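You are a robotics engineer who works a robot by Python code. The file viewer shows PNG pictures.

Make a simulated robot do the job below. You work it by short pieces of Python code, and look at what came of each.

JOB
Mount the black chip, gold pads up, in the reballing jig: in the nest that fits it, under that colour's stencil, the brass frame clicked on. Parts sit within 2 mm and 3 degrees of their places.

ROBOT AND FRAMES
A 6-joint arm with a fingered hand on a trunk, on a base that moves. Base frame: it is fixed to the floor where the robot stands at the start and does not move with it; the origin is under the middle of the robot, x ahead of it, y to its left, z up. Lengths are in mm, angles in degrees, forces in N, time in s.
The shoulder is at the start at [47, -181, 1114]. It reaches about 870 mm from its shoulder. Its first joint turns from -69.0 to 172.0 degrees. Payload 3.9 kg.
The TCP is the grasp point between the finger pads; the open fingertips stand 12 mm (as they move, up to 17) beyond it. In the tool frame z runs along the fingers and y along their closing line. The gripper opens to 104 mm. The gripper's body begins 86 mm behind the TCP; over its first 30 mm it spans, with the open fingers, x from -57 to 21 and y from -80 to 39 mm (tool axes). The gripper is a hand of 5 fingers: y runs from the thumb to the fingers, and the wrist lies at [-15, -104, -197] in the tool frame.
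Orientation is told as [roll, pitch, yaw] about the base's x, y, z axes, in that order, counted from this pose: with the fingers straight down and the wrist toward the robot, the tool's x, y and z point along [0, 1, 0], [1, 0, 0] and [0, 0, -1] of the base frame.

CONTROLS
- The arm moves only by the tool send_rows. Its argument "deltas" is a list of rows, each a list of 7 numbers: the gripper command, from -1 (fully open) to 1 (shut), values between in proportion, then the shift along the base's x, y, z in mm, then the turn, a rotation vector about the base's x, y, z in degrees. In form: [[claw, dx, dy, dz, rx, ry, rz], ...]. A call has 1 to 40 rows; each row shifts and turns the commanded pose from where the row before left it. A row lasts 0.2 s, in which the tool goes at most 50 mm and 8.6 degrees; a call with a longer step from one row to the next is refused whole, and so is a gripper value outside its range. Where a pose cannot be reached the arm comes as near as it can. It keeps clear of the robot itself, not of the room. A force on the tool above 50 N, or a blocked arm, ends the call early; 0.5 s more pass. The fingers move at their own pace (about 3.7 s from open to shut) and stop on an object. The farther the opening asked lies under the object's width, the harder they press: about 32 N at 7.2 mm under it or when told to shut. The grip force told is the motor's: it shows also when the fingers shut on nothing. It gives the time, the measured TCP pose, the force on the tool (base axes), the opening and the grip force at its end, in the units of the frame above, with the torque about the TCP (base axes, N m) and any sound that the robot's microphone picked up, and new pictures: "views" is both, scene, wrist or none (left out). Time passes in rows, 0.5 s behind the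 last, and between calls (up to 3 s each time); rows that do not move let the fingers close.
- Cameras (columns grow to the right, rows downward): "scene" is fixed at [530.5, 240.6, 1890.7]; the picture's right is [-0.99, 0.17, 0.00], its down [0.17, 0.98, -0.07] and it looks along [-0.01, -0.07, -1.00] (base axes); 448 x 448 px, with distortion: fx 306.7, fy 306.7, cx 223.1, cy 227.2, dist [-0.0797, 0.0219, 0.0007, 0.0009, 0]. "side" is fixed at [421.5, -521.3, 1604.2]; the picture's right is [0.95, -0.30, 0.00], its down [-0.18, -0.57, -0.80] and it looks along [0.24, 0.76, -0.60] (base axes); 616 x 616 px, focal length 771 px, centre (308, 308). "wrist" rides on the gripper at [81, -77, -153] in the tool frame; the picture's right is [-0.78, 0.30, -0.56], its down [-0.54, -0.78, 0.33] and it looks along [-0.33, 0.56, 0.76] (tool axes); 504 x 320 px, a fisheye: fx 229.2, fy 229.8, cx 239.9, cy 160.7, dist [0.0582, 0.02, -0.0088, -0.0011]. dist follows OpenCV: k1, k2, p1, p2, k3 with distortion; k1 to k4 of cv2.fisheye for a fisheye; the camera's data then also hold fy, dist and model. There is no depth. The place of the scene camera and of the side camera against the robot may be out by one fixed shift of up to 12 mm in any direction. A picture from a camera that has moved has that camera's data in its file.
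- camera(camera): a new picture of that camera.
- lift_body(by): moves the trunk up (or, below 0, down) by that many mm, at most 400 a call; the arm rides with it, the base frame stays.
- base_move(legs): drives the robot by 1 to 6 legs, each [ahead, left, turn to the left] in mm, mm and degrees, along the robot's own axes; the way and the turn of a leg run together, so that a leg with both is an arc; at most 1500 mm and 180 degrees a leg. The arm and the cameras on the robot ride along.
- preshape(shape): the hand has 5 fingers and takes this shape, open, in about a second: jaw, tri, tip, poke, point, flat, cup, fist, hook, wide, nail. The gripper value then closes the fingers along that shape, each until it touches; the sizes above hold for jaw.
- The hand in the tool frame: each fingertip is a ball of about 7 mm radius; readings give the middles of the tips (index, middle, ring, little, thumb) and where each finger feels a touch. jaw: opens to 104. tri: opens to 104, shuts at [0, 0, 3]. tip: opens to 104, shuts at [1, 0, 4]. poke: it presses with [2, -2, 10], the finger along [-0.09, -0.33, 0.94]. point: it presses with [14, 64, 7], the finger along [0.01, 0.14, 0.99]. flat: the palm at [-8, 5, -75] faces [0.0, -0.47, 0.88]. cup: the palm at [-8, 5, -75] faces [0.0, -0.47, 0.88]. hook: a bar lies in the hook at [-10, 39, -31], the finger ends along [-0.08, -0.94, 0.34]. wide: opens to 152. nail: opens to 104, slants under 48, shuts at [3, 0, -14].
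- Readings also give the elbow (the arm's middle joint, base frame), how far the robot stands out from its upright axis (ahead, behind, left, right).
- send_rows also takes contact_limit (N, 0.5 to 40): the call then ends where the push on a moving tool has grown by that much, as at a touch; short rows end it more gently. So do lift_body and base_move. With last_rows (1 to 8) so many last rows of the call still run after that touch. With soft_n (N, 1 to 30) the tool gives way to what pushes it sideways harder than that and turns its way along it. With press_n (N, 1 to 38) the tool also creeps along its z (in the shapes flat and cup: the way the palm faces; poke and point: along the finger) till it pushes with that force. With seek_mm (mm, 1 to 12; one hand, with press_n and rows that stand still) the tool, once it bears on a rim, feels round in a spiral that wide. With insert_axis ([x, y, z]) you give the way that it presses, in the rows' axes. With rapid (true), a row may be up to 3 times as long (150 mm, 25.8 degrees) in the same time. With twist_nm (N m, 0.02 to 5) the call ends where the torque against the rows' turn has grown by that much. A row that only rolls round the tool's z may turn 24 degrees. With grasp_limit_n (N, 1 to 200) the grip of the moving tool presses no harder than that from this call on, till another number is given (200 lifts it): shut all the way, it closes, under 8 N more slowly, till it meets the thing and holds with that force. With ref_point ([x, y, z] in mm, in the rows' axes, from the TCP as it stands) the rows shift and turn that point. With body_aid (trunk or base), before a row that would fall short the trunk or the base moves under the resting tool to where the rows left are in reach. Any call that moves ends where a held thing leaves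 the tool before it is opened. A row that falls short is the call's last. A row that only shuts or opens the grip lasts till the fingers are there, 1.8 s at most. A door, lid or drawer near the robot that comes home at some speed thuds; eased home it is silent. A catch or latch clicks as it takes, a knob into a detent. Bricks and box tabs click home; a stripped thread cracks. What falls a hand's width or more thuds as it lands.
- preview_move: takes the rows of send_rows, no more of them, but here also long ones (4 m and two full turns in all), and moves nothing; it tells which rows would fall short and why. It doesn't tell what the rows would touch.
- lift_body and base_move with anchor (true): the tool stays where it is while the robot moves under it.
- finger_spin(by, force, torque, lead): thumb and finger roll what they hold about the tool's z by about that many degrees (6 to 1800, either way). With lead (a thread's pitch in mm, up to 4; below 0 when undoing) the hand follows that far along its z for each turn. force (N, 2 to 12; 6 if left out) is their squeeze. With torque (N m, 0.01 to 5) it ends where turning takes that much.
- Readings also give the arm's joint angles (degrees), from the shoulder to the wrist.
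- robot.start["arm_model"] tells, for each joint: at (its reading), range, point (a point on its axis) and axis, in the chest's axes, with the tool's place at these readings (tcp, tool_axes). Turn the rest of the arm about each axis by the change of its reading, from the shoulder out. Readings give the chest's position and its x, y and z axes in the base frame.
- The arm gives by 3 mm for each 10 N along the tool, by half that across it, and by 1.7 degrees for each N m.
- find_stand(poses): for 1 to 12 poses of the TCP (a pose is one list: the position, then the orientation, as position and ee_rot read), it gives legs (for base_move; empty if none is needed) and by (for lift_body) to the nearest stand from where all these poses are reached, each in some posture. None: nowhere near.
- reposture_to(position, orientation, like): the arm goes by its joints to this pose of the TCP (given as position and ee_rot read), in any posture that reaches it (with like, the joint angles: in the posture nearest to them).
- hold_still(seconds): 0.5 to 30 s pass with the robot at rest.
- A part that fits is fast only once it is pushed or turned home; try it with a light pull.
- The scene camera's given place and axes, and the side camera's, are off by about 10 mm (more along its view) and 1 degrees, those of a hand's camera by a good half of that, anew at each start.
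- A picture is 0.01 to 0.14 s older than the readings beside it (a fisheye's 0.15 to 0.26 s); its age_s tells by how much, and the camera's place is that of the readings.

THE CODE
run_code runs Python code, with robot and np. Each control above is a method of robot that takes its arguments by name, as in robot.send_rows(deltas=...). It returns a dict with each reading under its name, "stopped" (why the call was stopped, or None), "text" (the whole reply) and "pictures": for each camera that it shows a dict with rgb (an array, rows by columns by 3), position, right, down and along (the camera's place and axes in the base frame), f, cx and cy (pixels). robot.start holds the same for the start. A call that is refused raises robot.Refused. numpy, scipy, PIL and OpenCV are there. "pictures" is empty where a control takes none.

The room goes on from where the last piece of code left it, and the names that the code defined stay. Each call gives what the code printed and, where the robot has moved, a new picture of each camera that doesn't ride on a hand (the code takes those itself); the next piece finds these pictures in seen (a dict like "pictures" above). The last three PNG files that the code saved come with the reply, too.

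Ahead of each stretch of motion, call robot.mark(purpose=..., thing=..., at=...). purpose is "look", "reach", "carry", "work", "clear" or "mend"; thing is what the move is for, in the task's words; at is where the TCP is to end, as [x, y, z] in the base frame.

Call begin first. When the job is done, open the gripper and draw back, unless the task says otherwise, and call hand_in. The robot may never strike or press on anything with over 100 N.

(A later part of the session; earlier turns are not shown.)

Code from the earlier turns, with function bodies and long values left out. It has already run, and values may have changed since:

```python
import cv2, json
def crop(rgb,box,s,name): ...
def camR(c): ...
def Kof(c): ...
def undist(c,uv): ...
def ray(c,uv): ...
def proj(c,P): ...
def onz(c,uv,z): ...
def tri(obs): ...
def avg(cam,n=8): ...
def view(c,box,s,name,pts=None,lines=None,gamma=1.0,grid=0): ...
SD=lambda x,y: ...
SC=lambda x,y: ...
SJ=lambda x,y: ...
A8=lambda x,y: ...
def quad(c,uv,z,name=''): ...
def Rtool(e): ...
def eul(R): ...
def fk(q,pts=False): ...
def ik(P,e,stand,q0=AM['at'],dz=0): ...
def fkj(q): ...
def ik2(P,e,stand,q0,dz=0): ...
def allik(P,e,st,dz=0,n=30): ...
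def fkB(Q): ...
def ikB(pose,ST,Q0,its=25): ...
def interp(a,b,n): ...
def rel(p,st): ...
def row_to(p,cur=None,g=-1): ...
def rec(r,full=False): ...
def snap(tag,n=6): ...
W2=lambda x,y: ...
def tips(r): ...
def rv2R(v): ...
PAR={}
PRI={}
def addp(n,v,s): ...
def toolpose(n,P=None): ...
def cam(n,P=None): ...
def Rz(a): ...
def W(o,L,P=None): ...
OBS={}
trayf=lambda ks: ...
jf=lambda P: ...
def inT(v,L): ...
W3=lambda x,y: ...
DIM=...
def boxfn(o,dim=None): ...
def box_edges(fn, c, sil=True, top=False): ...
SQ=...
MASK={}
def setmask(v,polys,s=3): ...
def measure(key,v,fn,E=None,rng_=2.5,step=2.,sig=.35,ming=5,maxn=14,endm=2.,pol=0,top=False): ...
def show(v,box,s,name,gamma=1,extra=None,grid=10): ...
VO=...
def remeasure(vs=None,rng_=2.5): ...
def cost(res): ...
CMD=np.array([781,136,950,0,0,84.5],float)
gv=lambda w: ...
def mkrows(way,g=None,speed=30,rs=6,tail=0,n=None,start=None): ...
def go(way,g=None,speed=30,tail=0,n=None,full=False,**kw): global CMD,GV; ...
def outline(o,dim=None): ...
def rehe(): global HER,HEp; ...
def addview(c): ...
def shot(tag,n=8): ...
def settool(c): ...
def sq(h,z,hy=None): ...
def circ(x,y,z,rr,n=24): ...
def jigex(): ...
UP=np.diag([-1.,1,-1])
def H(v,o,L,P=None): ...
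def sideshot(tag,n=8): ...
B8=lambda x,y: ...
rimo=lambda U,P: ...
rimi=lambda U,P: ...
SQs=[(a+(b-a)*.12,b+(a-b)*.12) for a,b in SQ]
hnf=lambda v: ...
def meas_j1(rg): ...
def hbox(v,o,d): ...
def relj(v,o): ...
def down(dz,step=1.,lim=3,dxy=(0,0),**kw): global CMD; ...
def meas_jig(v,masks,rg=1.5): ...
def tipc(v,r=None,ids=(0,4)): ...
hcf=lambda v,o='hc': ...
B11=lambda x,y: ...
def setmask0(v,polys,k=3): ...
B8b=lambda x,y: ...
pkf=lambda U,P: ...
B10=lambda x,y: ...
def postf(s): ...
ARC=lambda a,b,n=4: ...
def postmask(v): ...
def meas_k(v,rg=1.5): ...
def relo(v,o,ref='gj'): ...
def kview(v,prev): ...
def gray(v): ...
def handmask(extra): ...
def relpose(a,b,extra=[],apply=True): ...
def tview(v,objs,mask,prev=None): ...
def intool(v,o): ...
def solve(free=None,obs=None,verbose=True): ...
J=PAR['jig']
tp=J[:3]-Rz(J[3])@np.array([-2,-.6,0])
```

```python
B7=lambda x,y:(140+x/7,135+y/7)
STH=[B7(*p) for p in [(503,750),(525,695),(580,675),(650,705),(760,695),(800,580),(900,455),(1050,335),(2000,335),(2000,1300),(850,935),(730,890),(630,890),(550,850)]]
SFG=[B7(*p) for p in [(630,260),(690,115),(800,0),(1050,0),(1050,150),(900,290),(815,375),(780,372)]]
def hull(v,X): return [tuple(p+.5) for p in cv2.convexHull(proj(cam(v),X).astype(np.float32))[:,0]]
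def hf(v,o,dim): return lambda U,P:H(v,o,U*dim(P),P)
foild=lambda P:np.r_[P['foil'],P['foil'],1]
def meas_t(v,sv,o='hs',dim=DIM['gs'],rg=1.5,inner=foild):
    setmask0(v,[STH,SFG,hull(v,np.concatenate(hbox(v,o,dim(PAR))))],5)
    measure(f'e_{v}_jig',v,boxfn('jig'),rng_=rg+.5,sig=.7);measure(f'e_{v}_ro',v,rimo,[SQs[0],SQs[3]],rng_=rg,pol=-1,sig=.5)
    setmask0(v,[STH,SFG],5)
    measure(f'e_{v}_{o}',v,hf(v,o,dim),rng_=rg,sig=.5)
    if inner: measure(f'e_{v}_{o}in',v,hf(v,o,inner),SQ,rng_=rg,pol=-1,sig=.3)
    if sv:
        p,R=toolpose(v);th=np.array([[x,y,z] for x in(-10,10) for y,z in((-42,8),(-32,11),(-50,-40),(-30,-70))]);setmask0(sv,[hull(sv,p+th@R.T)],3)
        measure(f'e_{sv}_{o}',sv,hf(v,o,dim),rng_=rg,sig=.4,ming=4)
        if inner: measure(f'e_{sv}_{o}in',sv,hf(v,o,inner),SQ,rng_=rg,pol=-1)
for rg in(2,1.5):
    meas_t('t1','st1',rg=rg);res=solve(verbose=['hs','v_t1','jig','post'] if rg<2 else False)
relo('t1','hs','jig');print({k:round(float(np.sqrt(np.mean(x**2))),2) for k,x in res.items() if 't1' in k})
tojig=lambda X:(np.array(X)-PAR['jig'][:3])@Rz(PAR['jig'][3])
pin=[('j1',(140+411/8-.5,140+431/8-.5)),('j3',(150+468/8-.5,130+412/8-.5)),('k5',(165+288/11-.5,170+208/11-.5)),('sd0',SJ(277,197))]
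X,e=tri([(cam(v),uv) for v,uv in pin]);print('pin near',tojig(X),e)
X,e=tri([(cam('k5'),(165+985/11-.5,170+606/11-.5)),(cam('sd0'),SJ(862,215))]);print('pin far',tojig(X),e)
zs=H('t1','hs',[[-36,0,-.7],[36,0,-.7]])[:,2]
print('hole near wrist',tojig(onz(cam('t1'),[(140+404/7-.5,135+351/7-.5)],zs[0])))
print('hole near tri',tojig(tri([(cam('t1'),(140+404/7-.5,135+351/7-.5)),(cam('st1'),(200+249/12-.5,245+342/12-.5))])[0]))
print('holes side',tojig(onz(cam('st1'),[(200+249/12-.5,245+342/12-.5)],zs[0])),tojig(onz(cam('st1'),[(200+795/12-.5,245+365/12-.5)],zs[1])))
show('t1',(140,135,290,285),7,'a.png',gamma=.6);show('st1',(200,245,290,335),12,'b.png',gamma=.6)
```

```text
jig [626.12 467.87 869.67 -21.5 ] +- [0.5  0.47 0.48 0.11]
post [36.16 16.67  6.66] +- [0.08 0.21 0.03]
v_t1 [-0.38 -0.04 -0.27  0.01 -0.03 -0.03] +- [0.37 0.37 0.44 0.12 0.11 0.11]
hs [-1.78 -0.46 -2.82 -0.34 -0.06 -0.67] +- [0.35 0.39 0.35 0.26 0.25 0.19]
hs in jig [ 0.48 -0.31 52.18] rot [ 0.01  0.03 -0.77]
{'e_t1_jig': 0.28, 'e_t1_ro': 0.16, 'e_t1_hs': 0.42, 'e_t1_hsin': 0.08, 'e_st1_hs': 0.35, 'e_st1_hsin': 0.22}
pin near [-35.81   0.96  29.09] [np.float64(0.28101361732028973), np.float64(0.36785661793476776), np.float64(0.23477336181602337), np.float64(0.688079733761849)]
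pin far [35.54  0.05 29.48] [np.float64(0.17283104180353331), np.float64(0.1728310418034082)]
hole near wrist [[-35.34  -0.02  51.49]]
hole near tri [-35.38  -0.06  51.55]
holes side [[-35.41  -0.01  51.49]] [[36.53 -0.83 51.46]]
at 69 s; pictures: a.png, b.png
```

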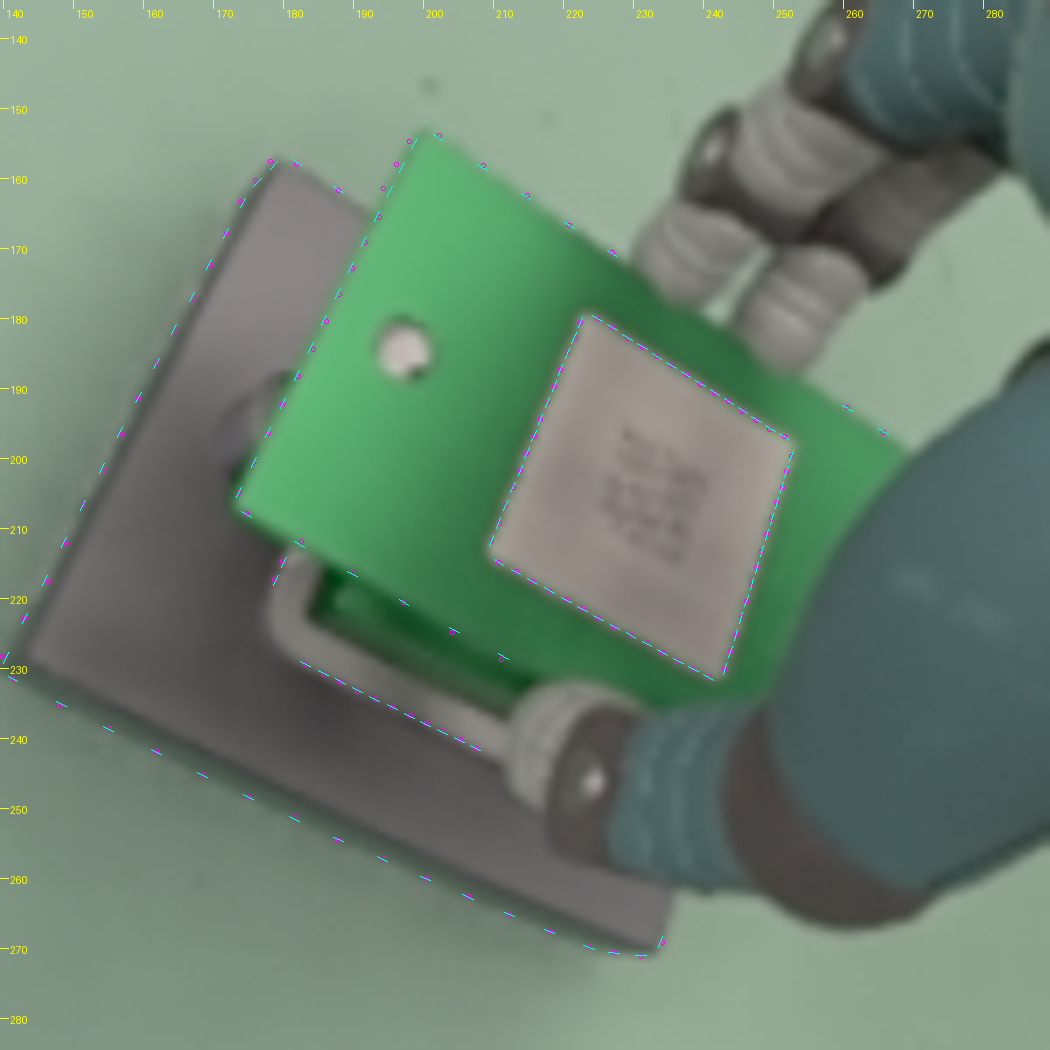

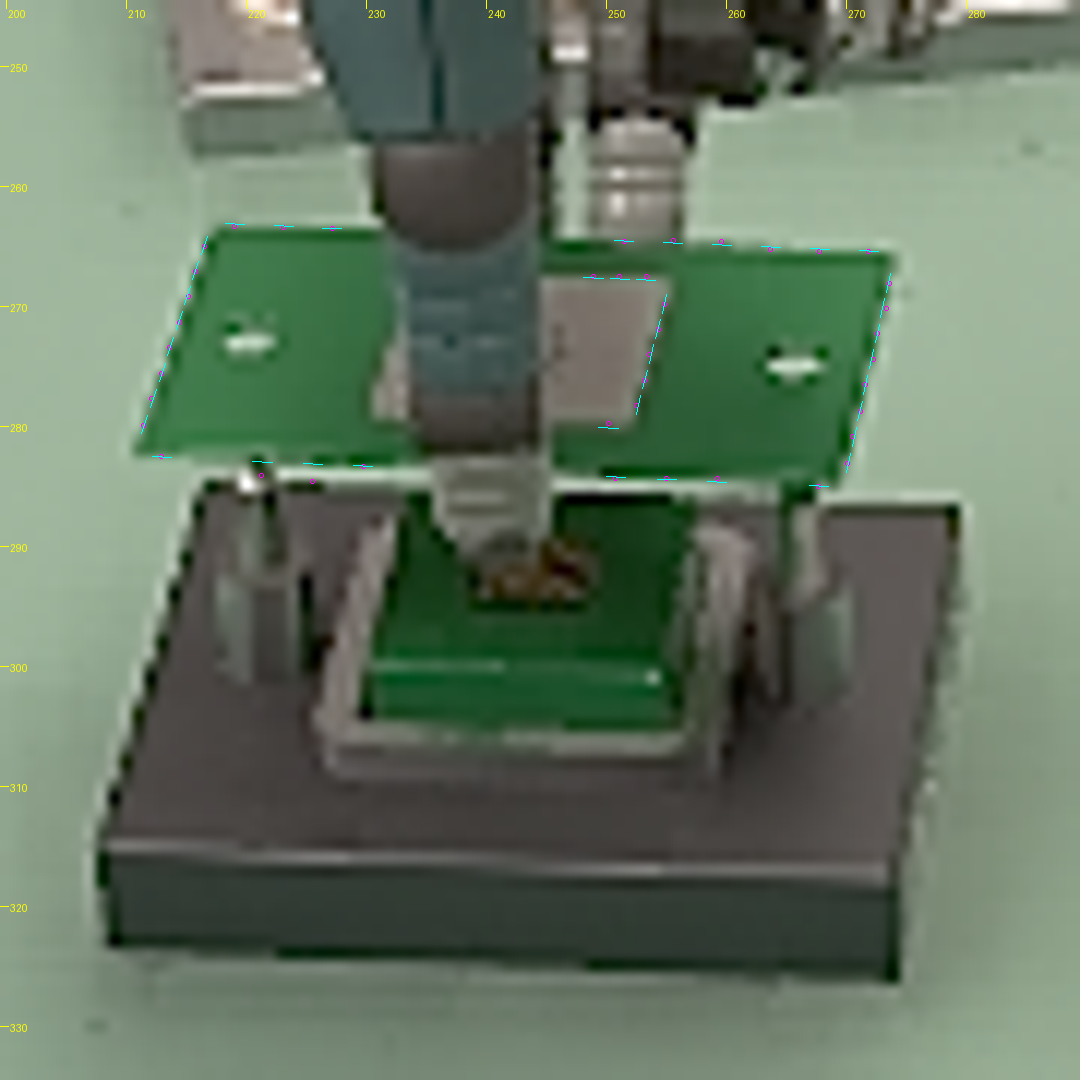

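```python
tgt=CMD.copy();tgt[:3]+=Rz(PAR['jig'][3])@np.array([-.55,.45,-17.7]);tgt[5]+=.65
r=go([tgt],speed=8)
```

```text
t 70.8 pos [627.6, 467.8, 906.5] rot [0.2, -0.1, 68.8] F [-0.4, -0.7, 0.1] M [0.03, 0.03, -0.02] open 47.9 ff 7.6 q [47.2, -12.8, 0.0, 52.6, -1.7, -63.1, -11.7] stopped None
tips [[7.9, 30.9, 4.2], [-8.6, 31.6, 4.3], [-25.1, -4.3, -65.0], [-36.6, -5.1, -71.7], [-0.4, -33.2, 2.0]] ['touch: [[7.5, 26.3, 4.5], [-8.1, 25.5, 3.3], -, -, [-0.2, -27.3, 3.0]]', "joints allow a turn about the tool's z of: [30.0, -30.0]"]
at 71 s; pictures: scene, side
```

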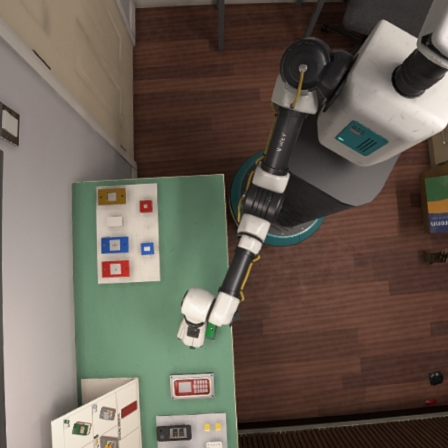

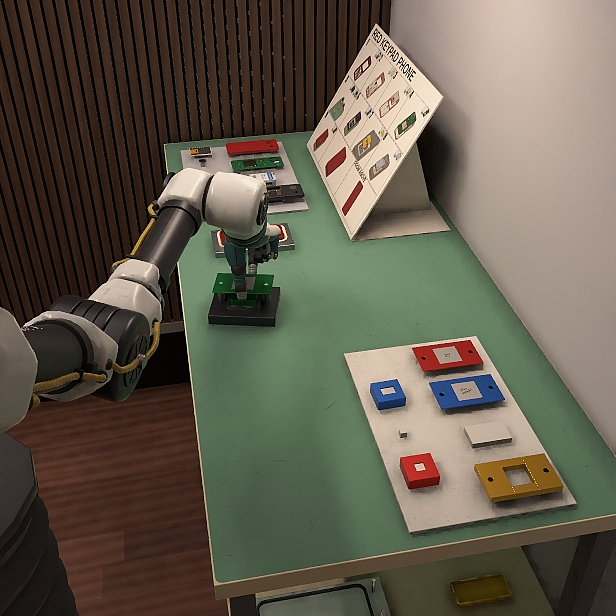

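```python
def jview(v,prev,o='hs',**kw):
    sv='s'+v;shot(v);sideshot(sv);PAR['v_'+v]=PAR['v_'+prev].copy();PRI['v_'+v]=(np.zeros(6),np.array([1.1,1.1,1.1,.13,.13,.13]))
    for rg in(2.5,1.5,1.5):
        meas_t(v,sv,o,rg=rg,**kw);res=solve(free=['v_'+v],obs=[k for k in OBS if OBS[k][0] in(v,sv)],verbose=False)
    print(PAR['v_'+v],{k:round(float(np.sqrt(np.mean(x**2))),2) for k,x in res.items()});return relo(v,o,'jig')
jview('t2','t1')
pins=lambda:[W('jig',circ(s*36,0,29,2.6)) for s in(-1,1)]
show('t2',(140,135,290,285),7,'a.png',gamma=.6,extra=pins());show('st2',(200,255,290,335),12,'b.png',gamma=.6,extra=pins())
```

```text
t2 tool [628.06 468.19 907.27] [ 0.18 -0.16 68.84] camderived [628.91 468.32 907.19]
[-0.22 -0.21 -0.25  0.01 -0.17  0.01] {'e_t2_jig': 0.4, 'e_t2_ro': 0.11, 'e_t2_hs': 0.32, 'e_t2_hsin': 0.18, 'e_st2_hs': 0.25, 'e_st2_hsin': 0.21}
hs in jig [-0.22  0.27 34.52] rot [-0.11 -0.03 -0.31]
at 71 s; pictures: a.png, b.png
```

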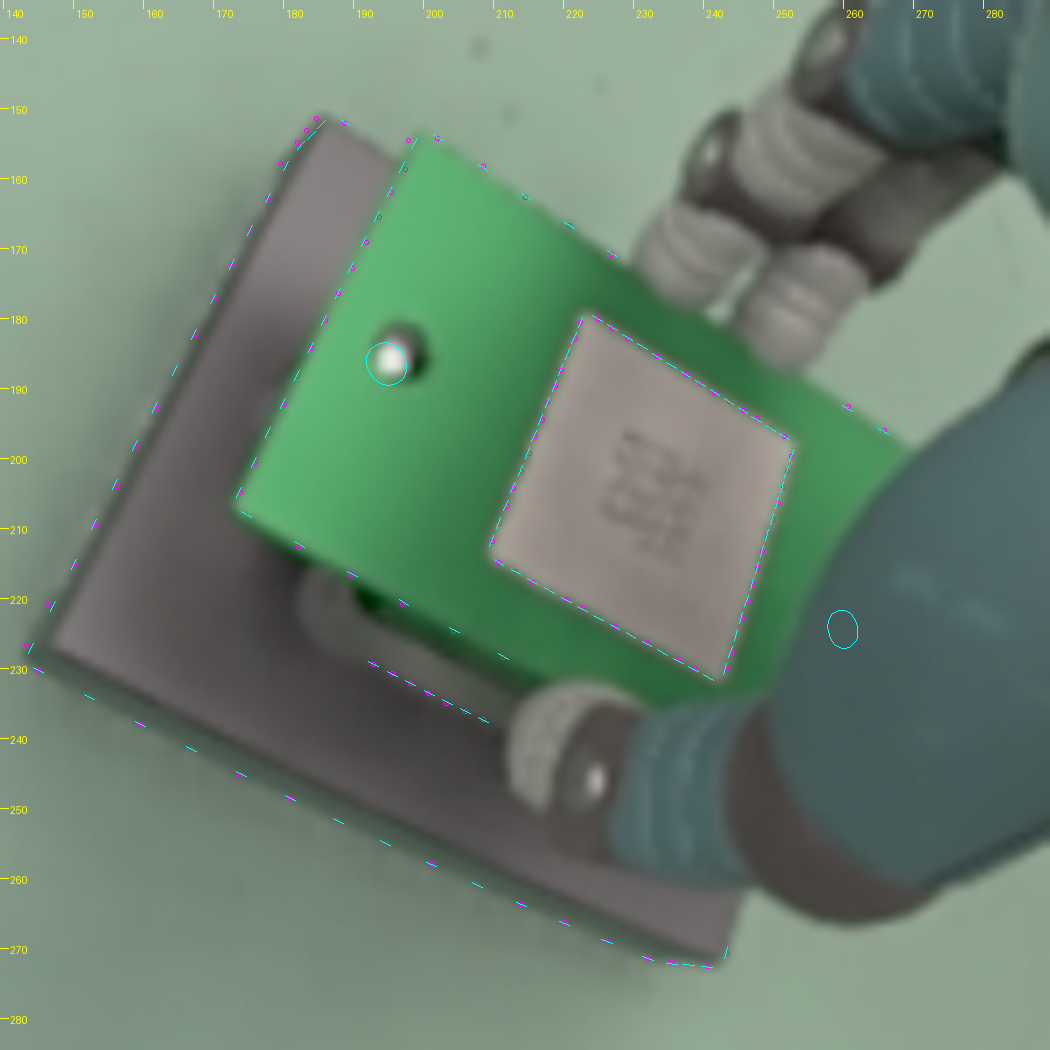

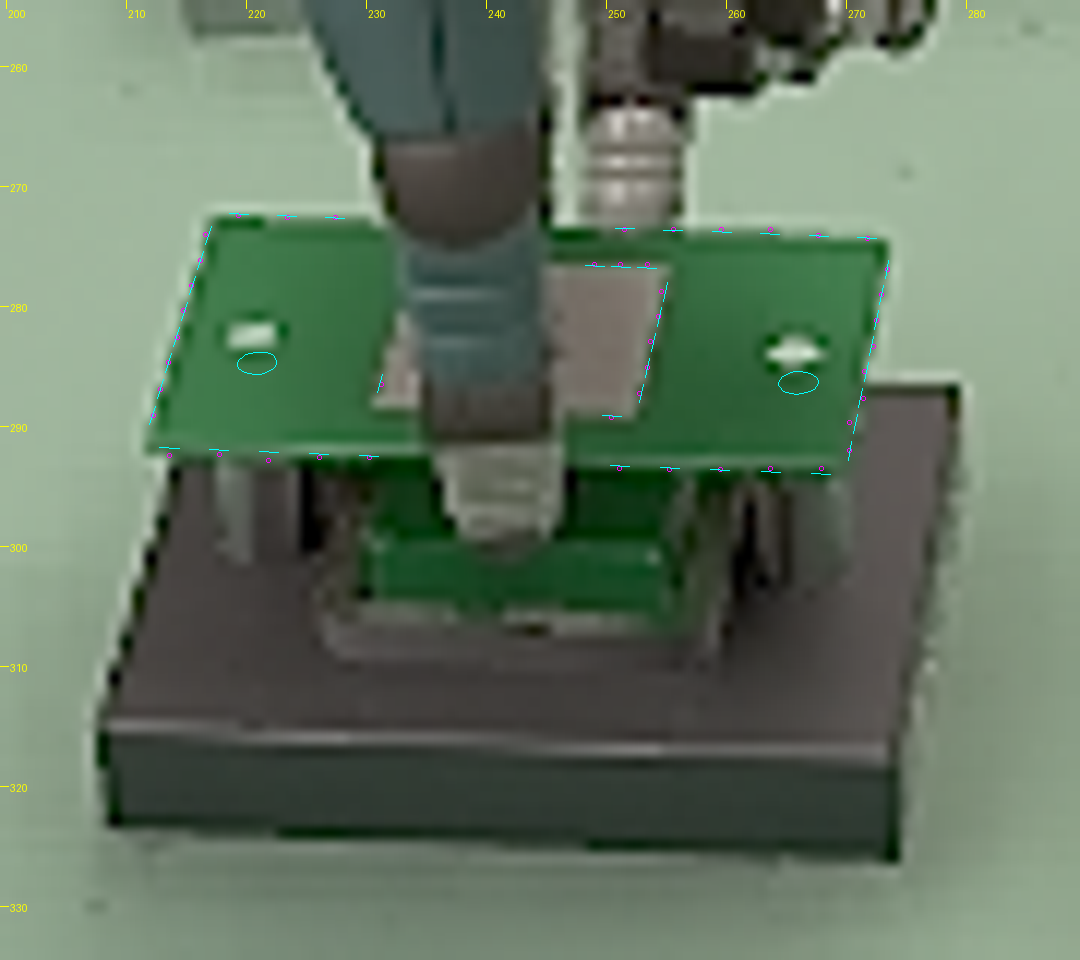

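```python
r=down(18,1.5,2.5,dxy=(.15,-.1))
```

```text
time_s: 73.5
position: [627.0, 468.2, 891.9]
ee_rot: [0.1, -0.2, 68.8]
wrist_force: [-0.2, -0.6, 2.1]
moment: [0.04, 0.01, 0.05]
opening: 47.9
finger_force: 7.4
shape: tri
fingertips: [[7.9, 30.9, 4.2], [-8.6, 31.6, 4.3], [-25.1, -4.3, -65.0], [-36.6, -5.1, -71.7], [-0.4, -33.2, 2.0]]
touch: [[7.6, 25.7, 3.4], [-8.1, 25.7, 3.9], -, -, [-0.3, -28.2, 3.3]]
joint angles: [46.9, -12.6, 0.0, 50.0, -1.5, -60.2, -11.9]
elbow: [394.4, 134.0, 1093.1]
joints allow a turn about the tool's z of: [30.0, -30.0]
trunk travel left (down, up): [-395.0, 63.0]
robot x, y, heading: [142.9, -6.0, 50.1]
stands out: [742.0, 288.0, 290.0, 286.0]
chest position: [125.2, -24.4, 1292.2]
chest axes: [[0.6368, 0.7709, -0.0132], [-0.7709, 0.6369, 0.0013], [0.0094, 0.0094, 0.9999]]
at 74 s; pictures: scene, side
```

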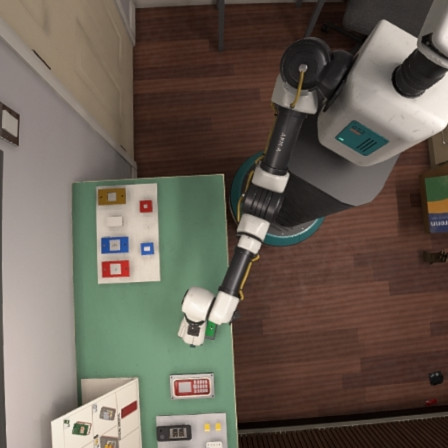

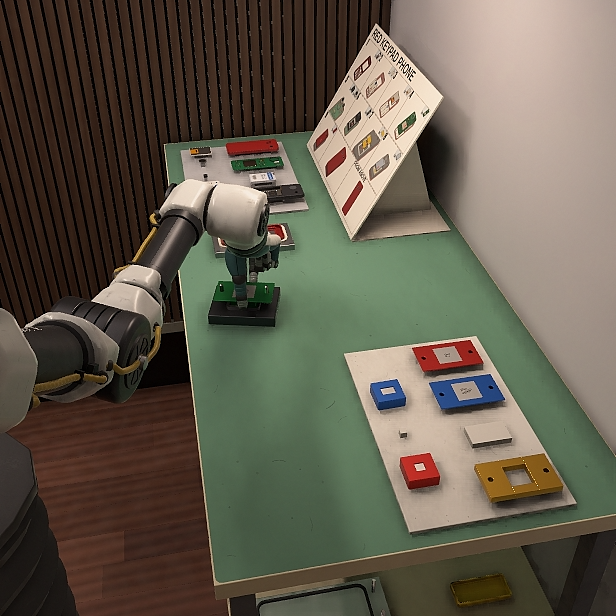

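```python
jview('t3','t2')
show('t3',(140,135,290,285),7,'a.png',gamma=.6,extra=pins());show('st3',(200,255,290,335),12,'b.png',gamma=.6,extra=pins())
```

```text
t3 tool [627.73 468.23 890.29] [ 0.09 -0.24 68.8 ] camderived [627.81 468.02 889.17]
[ 0.24  0.11  0.54  0.05  0.04 -0.  ] {'e_t3_jig': 0.38, 'e_t3_hs': 0.31, 'e_t3_hsin': 0.23, 'e_st3_hs': 0.38, 'e_st3_hsin': 0.2}
hs in jig [-0.23  0.66 18.33] rot [-0.07  0.09 -0.37]
at 74 s; pictures: a.png, b.png
```

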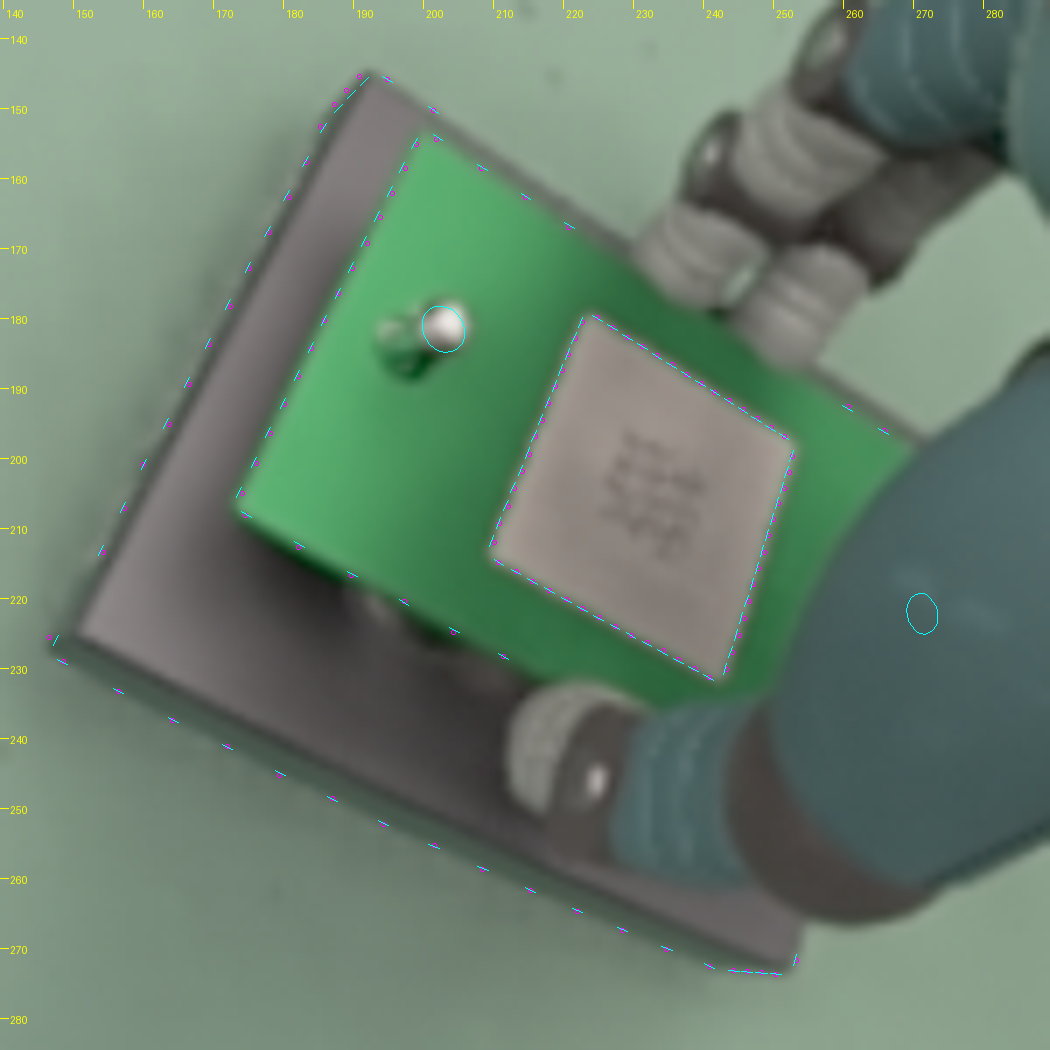

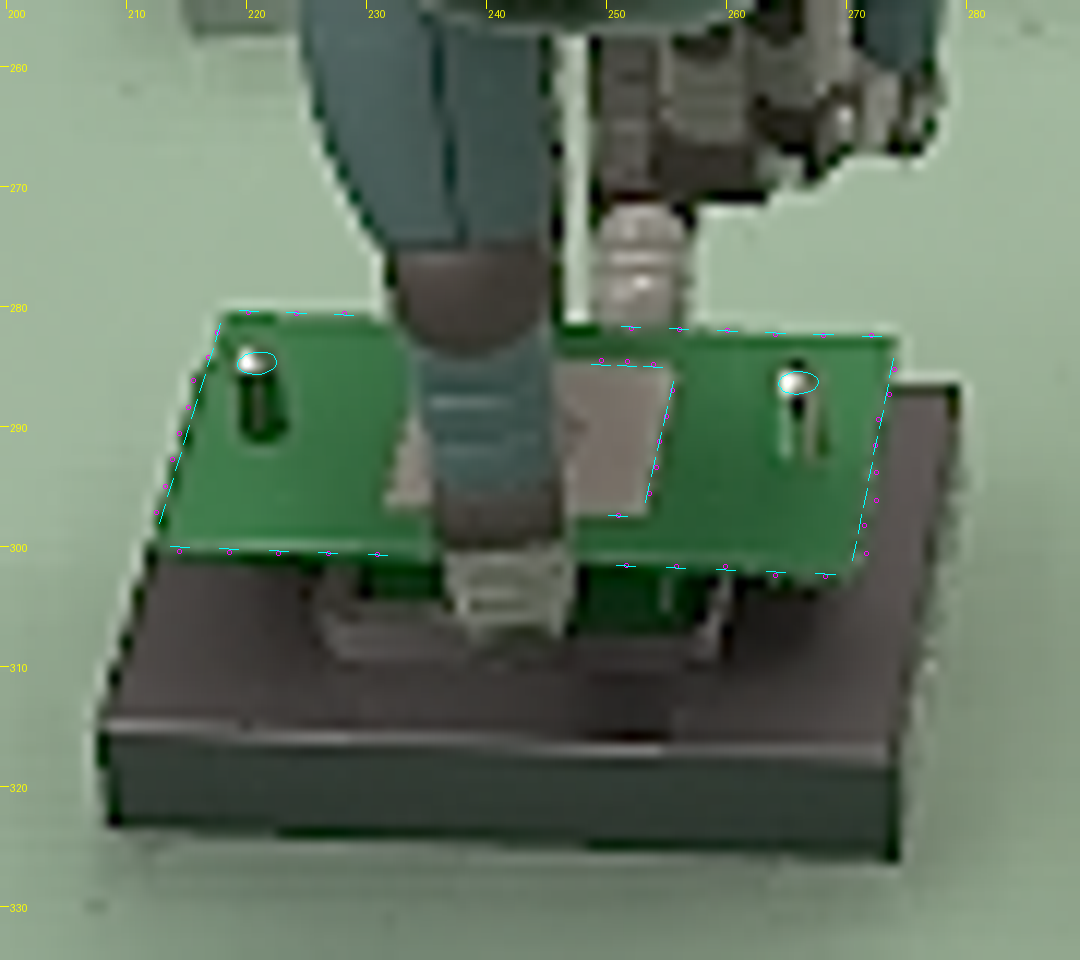

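```python
robot.mark(purpose='clear',thing='green stencil',at=[628,468,930])
r=rec(robot.send_rows(deltas=[[gv(63),0,0,0,0,0,0]]));GV=gv(63)
g=PAR['fr'];way=[[CMD[0],CMD[1],942,0,0,CMD[5]],[848,35,928,0,0,83],[g[0]+.5,g[1],896,0,0,g[3]+90]]
print(robot.preview_move(deltas=mkrows(way,speed=40)+[[GV,0,0,-25,0,0,0]])['text'])
robot.mark(purpose='reach',thing='brass frame',at=[float(g[0]),float(g[1]),874])
r=go(way,speed=40)
```

```text
t 74.9 pos [628.8, 467.7, 888.7] rot [0.2, -0.1, 68.8] F [0.4, 0.1, 0.3] M [0.01, 0.0, -0.04] open 64.1 ff 0.0 q [47.1, -12.5, 0.0, 49.5, -1.4, -59.9, -11.9] stopped None
every row is in reach
fingertips at the last pose, as now bent (base frame): [[853.0, 47.0, 867.0], [869.0, 46.0, 867.0], [881.0, -3.0, 928.0], [892.0, -4.0, 933.0], [852.0, -32.0, 868.0]]
t 79.9 pos [857.7, 7.1, 896.2] rot [-0.2, 0.0, 83.8] F [0.4, 0.7, -0.1] M [0.02, -0.01, -0.02] open 64.1 ff 0.1 q [23.0, 51.6, 0.0, 65.9, 76.2, -73.7, -54.9] stopped None
tips [[8.0, 39.6, 4.1], [-8.1, 38.7, 3.9], [-24.9, -7.6, -55.5], [-35.6, -8.0, -62.6], [0.5, -40.4, 2.9]] ["joints allow a turn about the tool's z of: [180.0, -20.0]"]
at 80 s; pictures: scene, side
```

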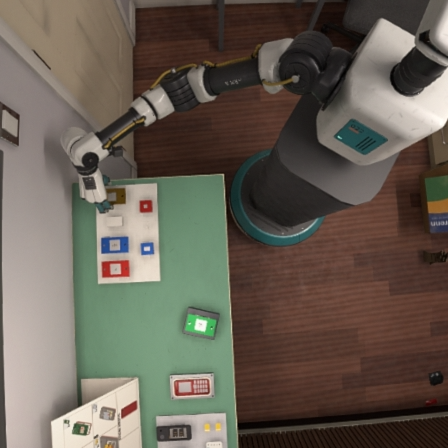

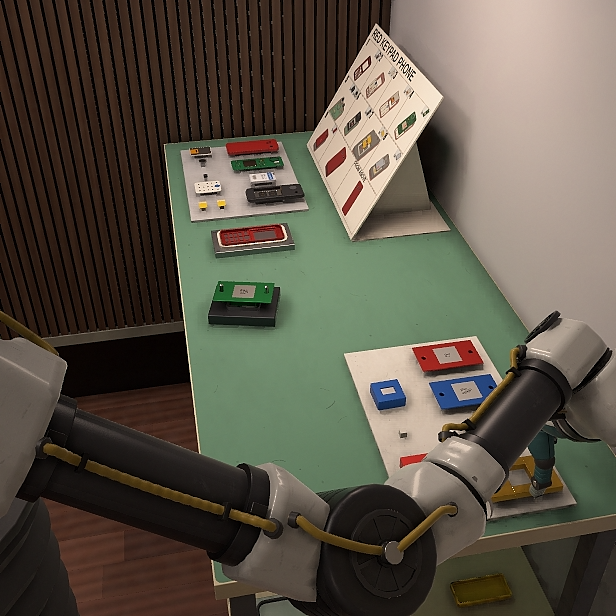

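```python
tview('f1',['fr','bs','rs','rn','bn','tray'],MASK['n2']);intool('f1','fr');sideshot('sf1',12)
show('f1',(140,135,290,285),7,'a.png',gamma=.7)
show('sf1',(200,255,290,335),12,'b.png',gamma=.6,extra=[W('jig',sq(45.6,18.2,26.5))])
```

```text
f1 tool [857.29   7.5  896.29] [-0.2  -0.07 83.79] camderived [856.74   7.1  896.  ]
v_f1 [-0.04 -0.46  0.08 -0.04 -0.04  0.02] +- [0.07 0.07 0.16 0.04 0.05 0.02]
{'e_f1_fr': 0.49, 'e_f1_bs': 0.21, 'e_f1_bsfoil': 0.14, 'e_f1_rs': 0.2, 'e_f1_rsfoil': 0.14, 'e_f1_rn': 0.48, 'e_f1_bn': 0.18, 'e_f1_tray': 0.13}
fr in upright tool [ -0.65   0.85 -21.8 ] [-0.03  0.25  0.07]
at 80 s; pictures: a.png, b.png
```

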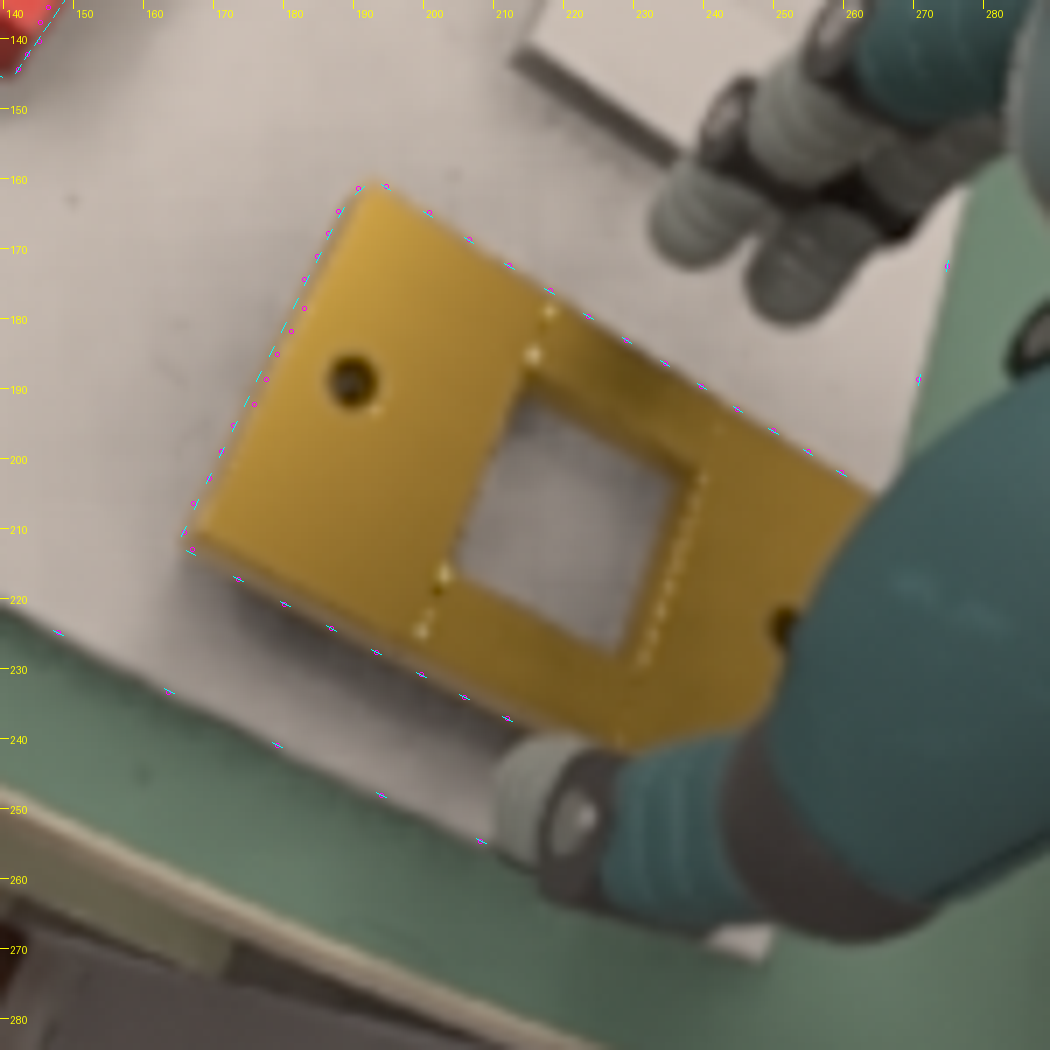

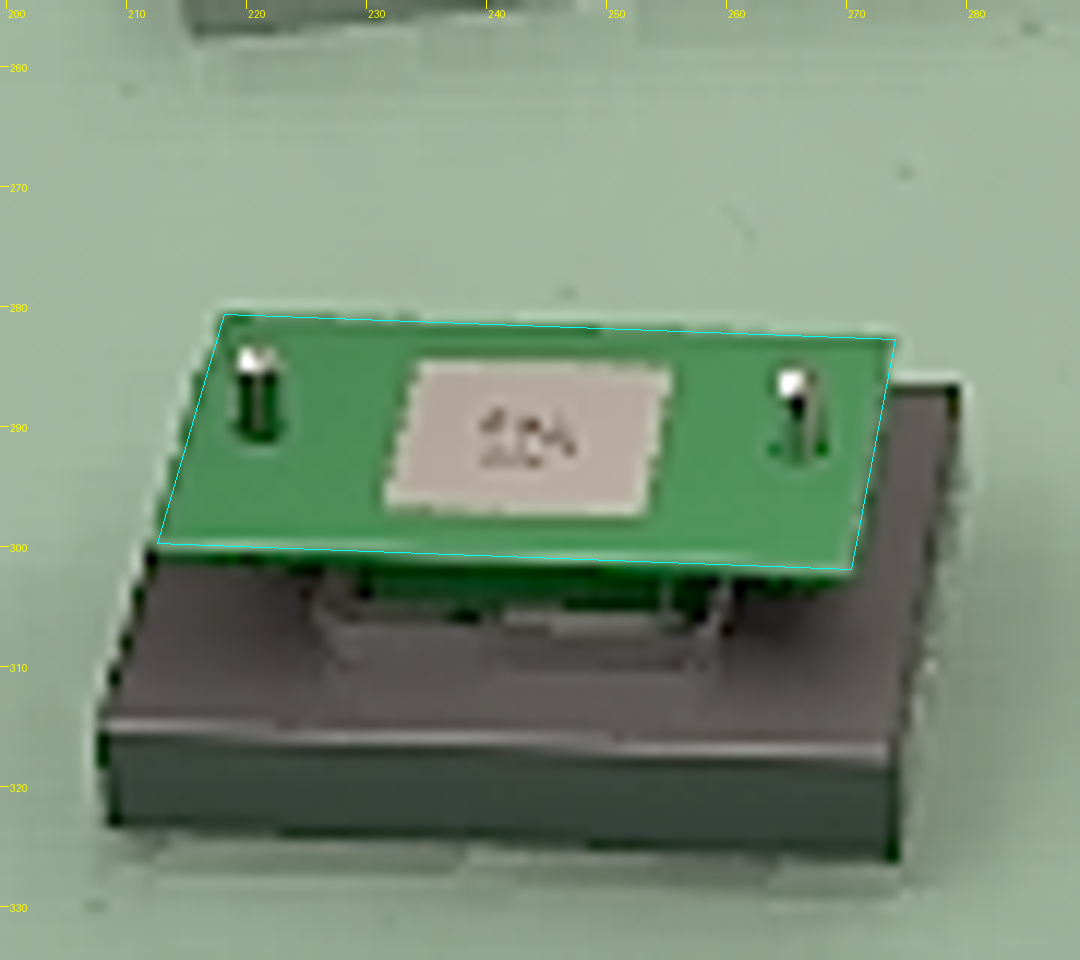

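```python
d,e=intool('f1','fr');p,R=toolpose('f1');tgt=CMD.copy();tgt[:3]+=R@UP@(d-[0,-.3,0]);tgt[5]+=e[2];print(tgt)
r=go([tgt],speed=10)
r=rec(robot.send_rows(deltas=[[1,0,0,0,0,0,0]]*2,grasp_limit_n=20),True);GV=1.
```

```text
fr in upright tool [ -0.65   0.85 -21.8 ] [-0.03  0.25  0.07]
[856.86   9.18 874.2    0.     0.    83.93]
t 81.1 pos [857.1, 8.5, 873.7] rot [0.0, -0.1, 83.8] F [-0.3, -0.5, 1.5] M [0.01, -0.01, 0.01] open 64.1 ff 0.0 q [24.3, 49.2, 0.0, 61.9, 74.7, -72.9, -58.0] stopped None
tips [[8.0, 39.6, 4.1], [-8.1, 38.7, 3.9], [-24.9, -7.6, -55.5], [-35.6, -8.0, -62.6], [0.5, -40.4, 2.9]] ["joints allow a turn about the tool's z of: [170.0, -20.0]"]
time_s: 82.9
position: [857.0, 8.7, 873.5]
ee_rot: [0.0, 0.0, 83.7]
wrist_force: [-0.5, -0.4, 0.2]
mean force: [-0.16, -0.1, -0.17]
moment: [-0.04, 0.03, -0.04]
opening: 45.3
finger_force: 20.0
shape: tri
fingertips: [[9.4, 29.6, 4.0], [-7.3, 30.2, 4.2], [-25.7, -7.1, -62.7], [-35.6, -6.7, -68.0], [0.2, -32.5, 2.7]]
touch: [[9.0, 25.8, 3.8], [-7.4, 26.2, 3.6], -, -, [-0.4, -28.0, 3.1]]
joint angles: [24.3, 49.2, 0.0, 62.0, 74.6, -72.8, -57.8]
elbow: [555.1, -180.0, 1104.8]
joints allow a turn about the tool's z of: [170.0, -20.0]
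trunk travel left (down, up): [-395.0, 63.0]
robot x, y, heading: [142.9, -6.0, 50.1]
stands out: [530.0, 288.0, 290.0, 669.0]
chest position: [127.2, -27.4, 1291.1]
chest axes: [[0.6368, 0.7709, -0.0123], [-0.7709, 0.6369, 0.0042], [0.0111, 0.0068, 0.9999]]
at 83 s; pictures: scene, side
```

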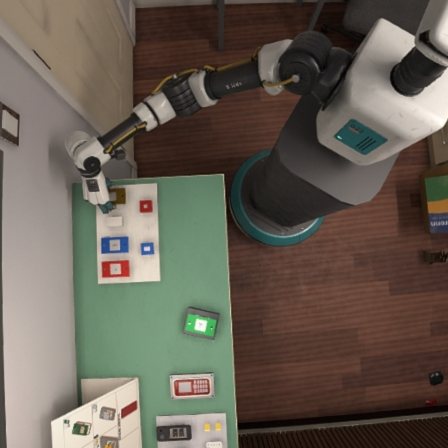

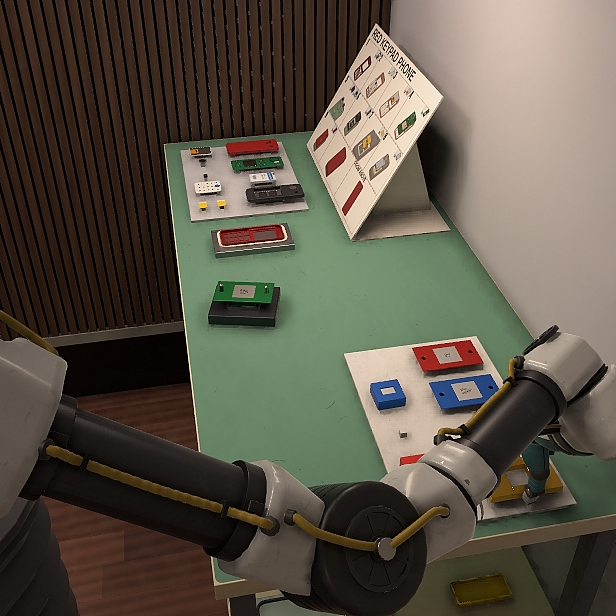

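```python
tview('f2',['bs','rs','rn','bn','tray'],MASK['n2']|MASK['t1'],'f1');d,e=intool('f2','fr')
addp('hf',np.r_[d,e],[2,2,.4,.6,.6,2])
show('f2',(150,130,300,280),7,'a.png',gamma=.7,extra=hbox('f2','hf',PAR['fd']))
```

```text
f2 tool [857.     9.19 874.25] [ 0.03 -0.07 83.65] camderived [857.35  10.09 874.32]
v_f2 [-0.16 -0.15  0.71 -0.2  -0.05  0.14] +- [0.08 0.08 0.18 0.04 0.05 0.03]
{'e_f2_bs': 0.24, 'e_f2_bsfoil': 0.14, 'e_f2_rs': 0.22, 'e_f2_rsfoil': 0.11, 'e_f2_rn': 0.47, 'e_f2_bn': 0.17, 'e_f2_tray': 0.2}
fr in upright tool [ 0.07 -1.09 -0.39] [0.13 0.04 0.08]
at 83 s; pictures: a.png
```

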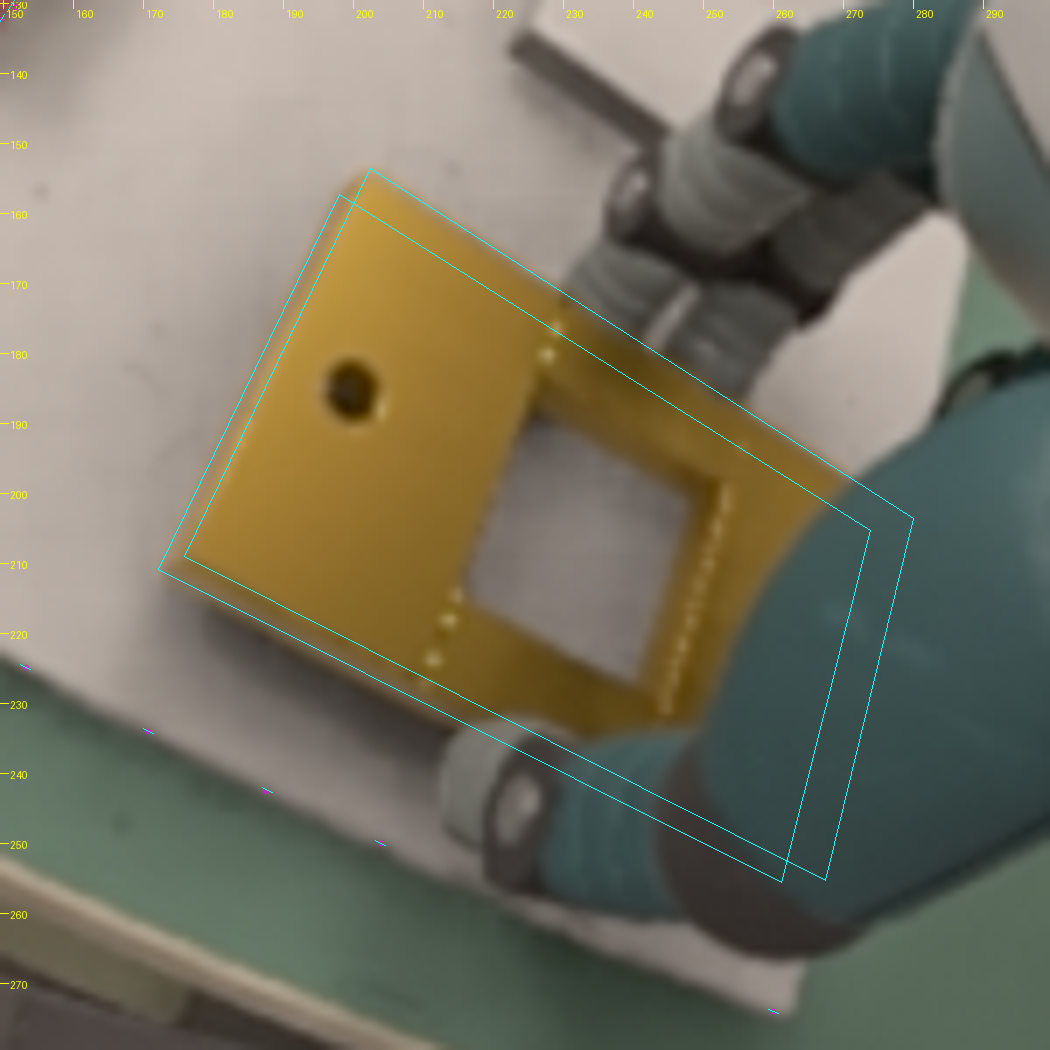

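```python
J=PAR['jig'];tp=J[:3]-Rz(J[3])@PAR['hf'][:3]
robot.mark(purpose='carry',thing='brass frame',at=[float(tp[0]),float(tp[1]),897])
r=go([[CMD[0],CMD[1],925,0,0,CMD[5]],[650,425,938,0,0,70],[tp[0],tp[1],921,0,0,J[3]+90]],speed=34)
```

```text
t 88.9 pos [625.2, 467.9, 920.3] rot [0.1, -0.1, 68.5] F [-0.6, 0.7, -2.4] M [-0.03, -0.03, 0.01] open 44.5 ff 20.3 q [47.3, -13.4, 0.0, 55.0, -2.5, -65.7, -10.9] stopped None
tips [[7.5, 29.5, 3.8], [-9.4, 29.1, 4.1], [-25.3, -4.3, -66.3], [-37.6, -4.7, -71.3], [0.2, -32.5, 2.7]] ['touch: [[8.0, 25.6, 4.3], [-9.1, 25.7, 4.5], -, -, [-0.4, -28.3, 3.2]]', "joints allow a turn about the tool's z of: [20.0, -40.0]"]
at 89 s; pictures: scene, side
```

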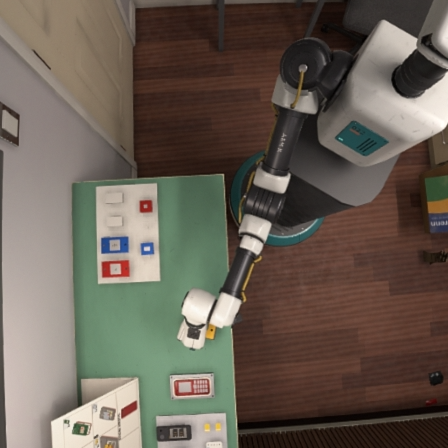

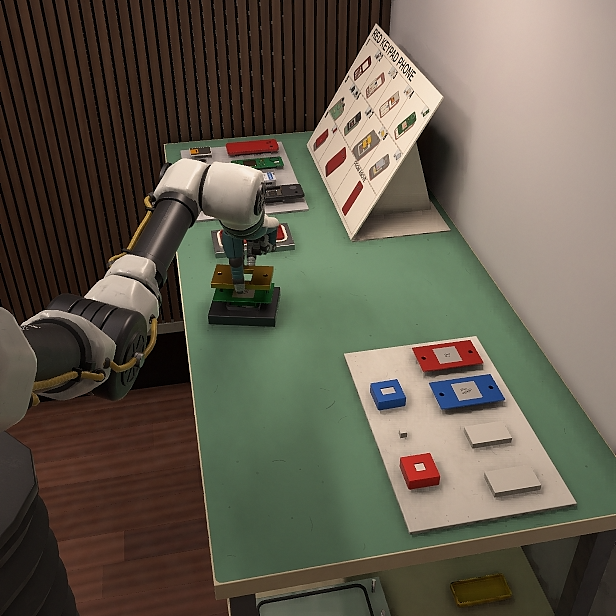

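```python
shot('g1');sideshot('sg1');PRI['v_g1']=(np.zeros(6),np.array([1.1,1.1,1.1,.13,.13,.13]))
addp('sj',list(W('jig',[[0,.3,18.2]])[0])+[PAR['jig'][3]],[1,1,.5,1]);DIM['sj']=DIM['gs']
measure('e_sf1_sj','sf1',boxfn('sj'),rng_=1.5,sig=.5);measure('e_sf1_sjfoil','sf1',boxfn('sj',foild),SQ,rng_=1.5,pol=-1)
addp('fh',[36,3.7],[.3,.5])
def holef(T,s): return lambda U,P:T(np.c_[s*P['fh'][0]+P['fh'][1]*np.cos(U[:,0])*U[:,1],P['fh'][1]*np.sin(U[:,0])*U[:,1],-.3+0*U[:,0]],P)
def meas_h(v,sv,rg=1.5):
    T=lambda L,P:H(v,'hf',L,P)
    measure(f'e_{v}_h',v,holef(T,-1),ARC(0,360,6),pol=1,endm=.5,step=1.5,rng_=rg)
    for s in(-1,1): measure(f'e_{sv}_h{s}',sv,holef(T,s),ARC(0,360,6),pol=1,endm=.3,step=1.5,rng_=1.2)
for rg in(2,1.5):
    meas_t('g1','sg1','hf',DIM['fr'],rg,None);meas_h('g1','sg1',rg);res=solve(verbose=['hf','v_g1','jig','sj','fh','fd'] if rg<2 else False)
relo('g1','hf','jig');print(tojig(PAR['sj'][:3]),{k:round(float(np.sqrt(np.mean(x**2))),2) for k,x in res.items() if 'g1' in k})
show('g1',(140,135,290,285),7,'a.png',gamma=.6,extra=pins()+[outline('sj')]);show('sg1',(200,245,290,335),12,'b.png',gamma=.6,extra=pins())
```

```text
g1 tool [626.   468.49 921.05] [ 0.17 -0.06 68.46] camderived [625.86 468.23 920.91]
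jig [626.38 467.89 869.35 -21.46] +- [0.43 0.43 0.41 0.1 ]
fd [45.62 26.65  9.  ] +- [0.09 0.07 0.23]
hf [ 0.93 -1.43 -0.31  0.26 -0.57 -0.65] +- [0.34 0.41 0.35 0.35 0.31 0.34]
v_g1 [-0.91  0.53 -0.12 -0.   -0.05 -0.04] +- [0.34 0.35 0.43 0.12 0.11 0.11]
sj [626.04 468.13 888.01 -21.64] +- [0.43 0.68 0.43 0.4 ]
fh [36.42  3.39] +- [0.16 0.07]
hf in jig [-0.69 -0.86 51.27] rot [ 0.34 -0.45 -0.77]
[-0.4   0.1  18.67] {'e_g1_jig': 0.36, 'e_g1_ro': 0.53, 'e_g1_hf': 0.55, 'e_g1_h': 0.13, 'e_sg1_hf': 0.27, 'e_sg1_h-1': 0.23, 'e_sg1_h1': 0.19}
at 89 s; pictures: a.png, b.png
```

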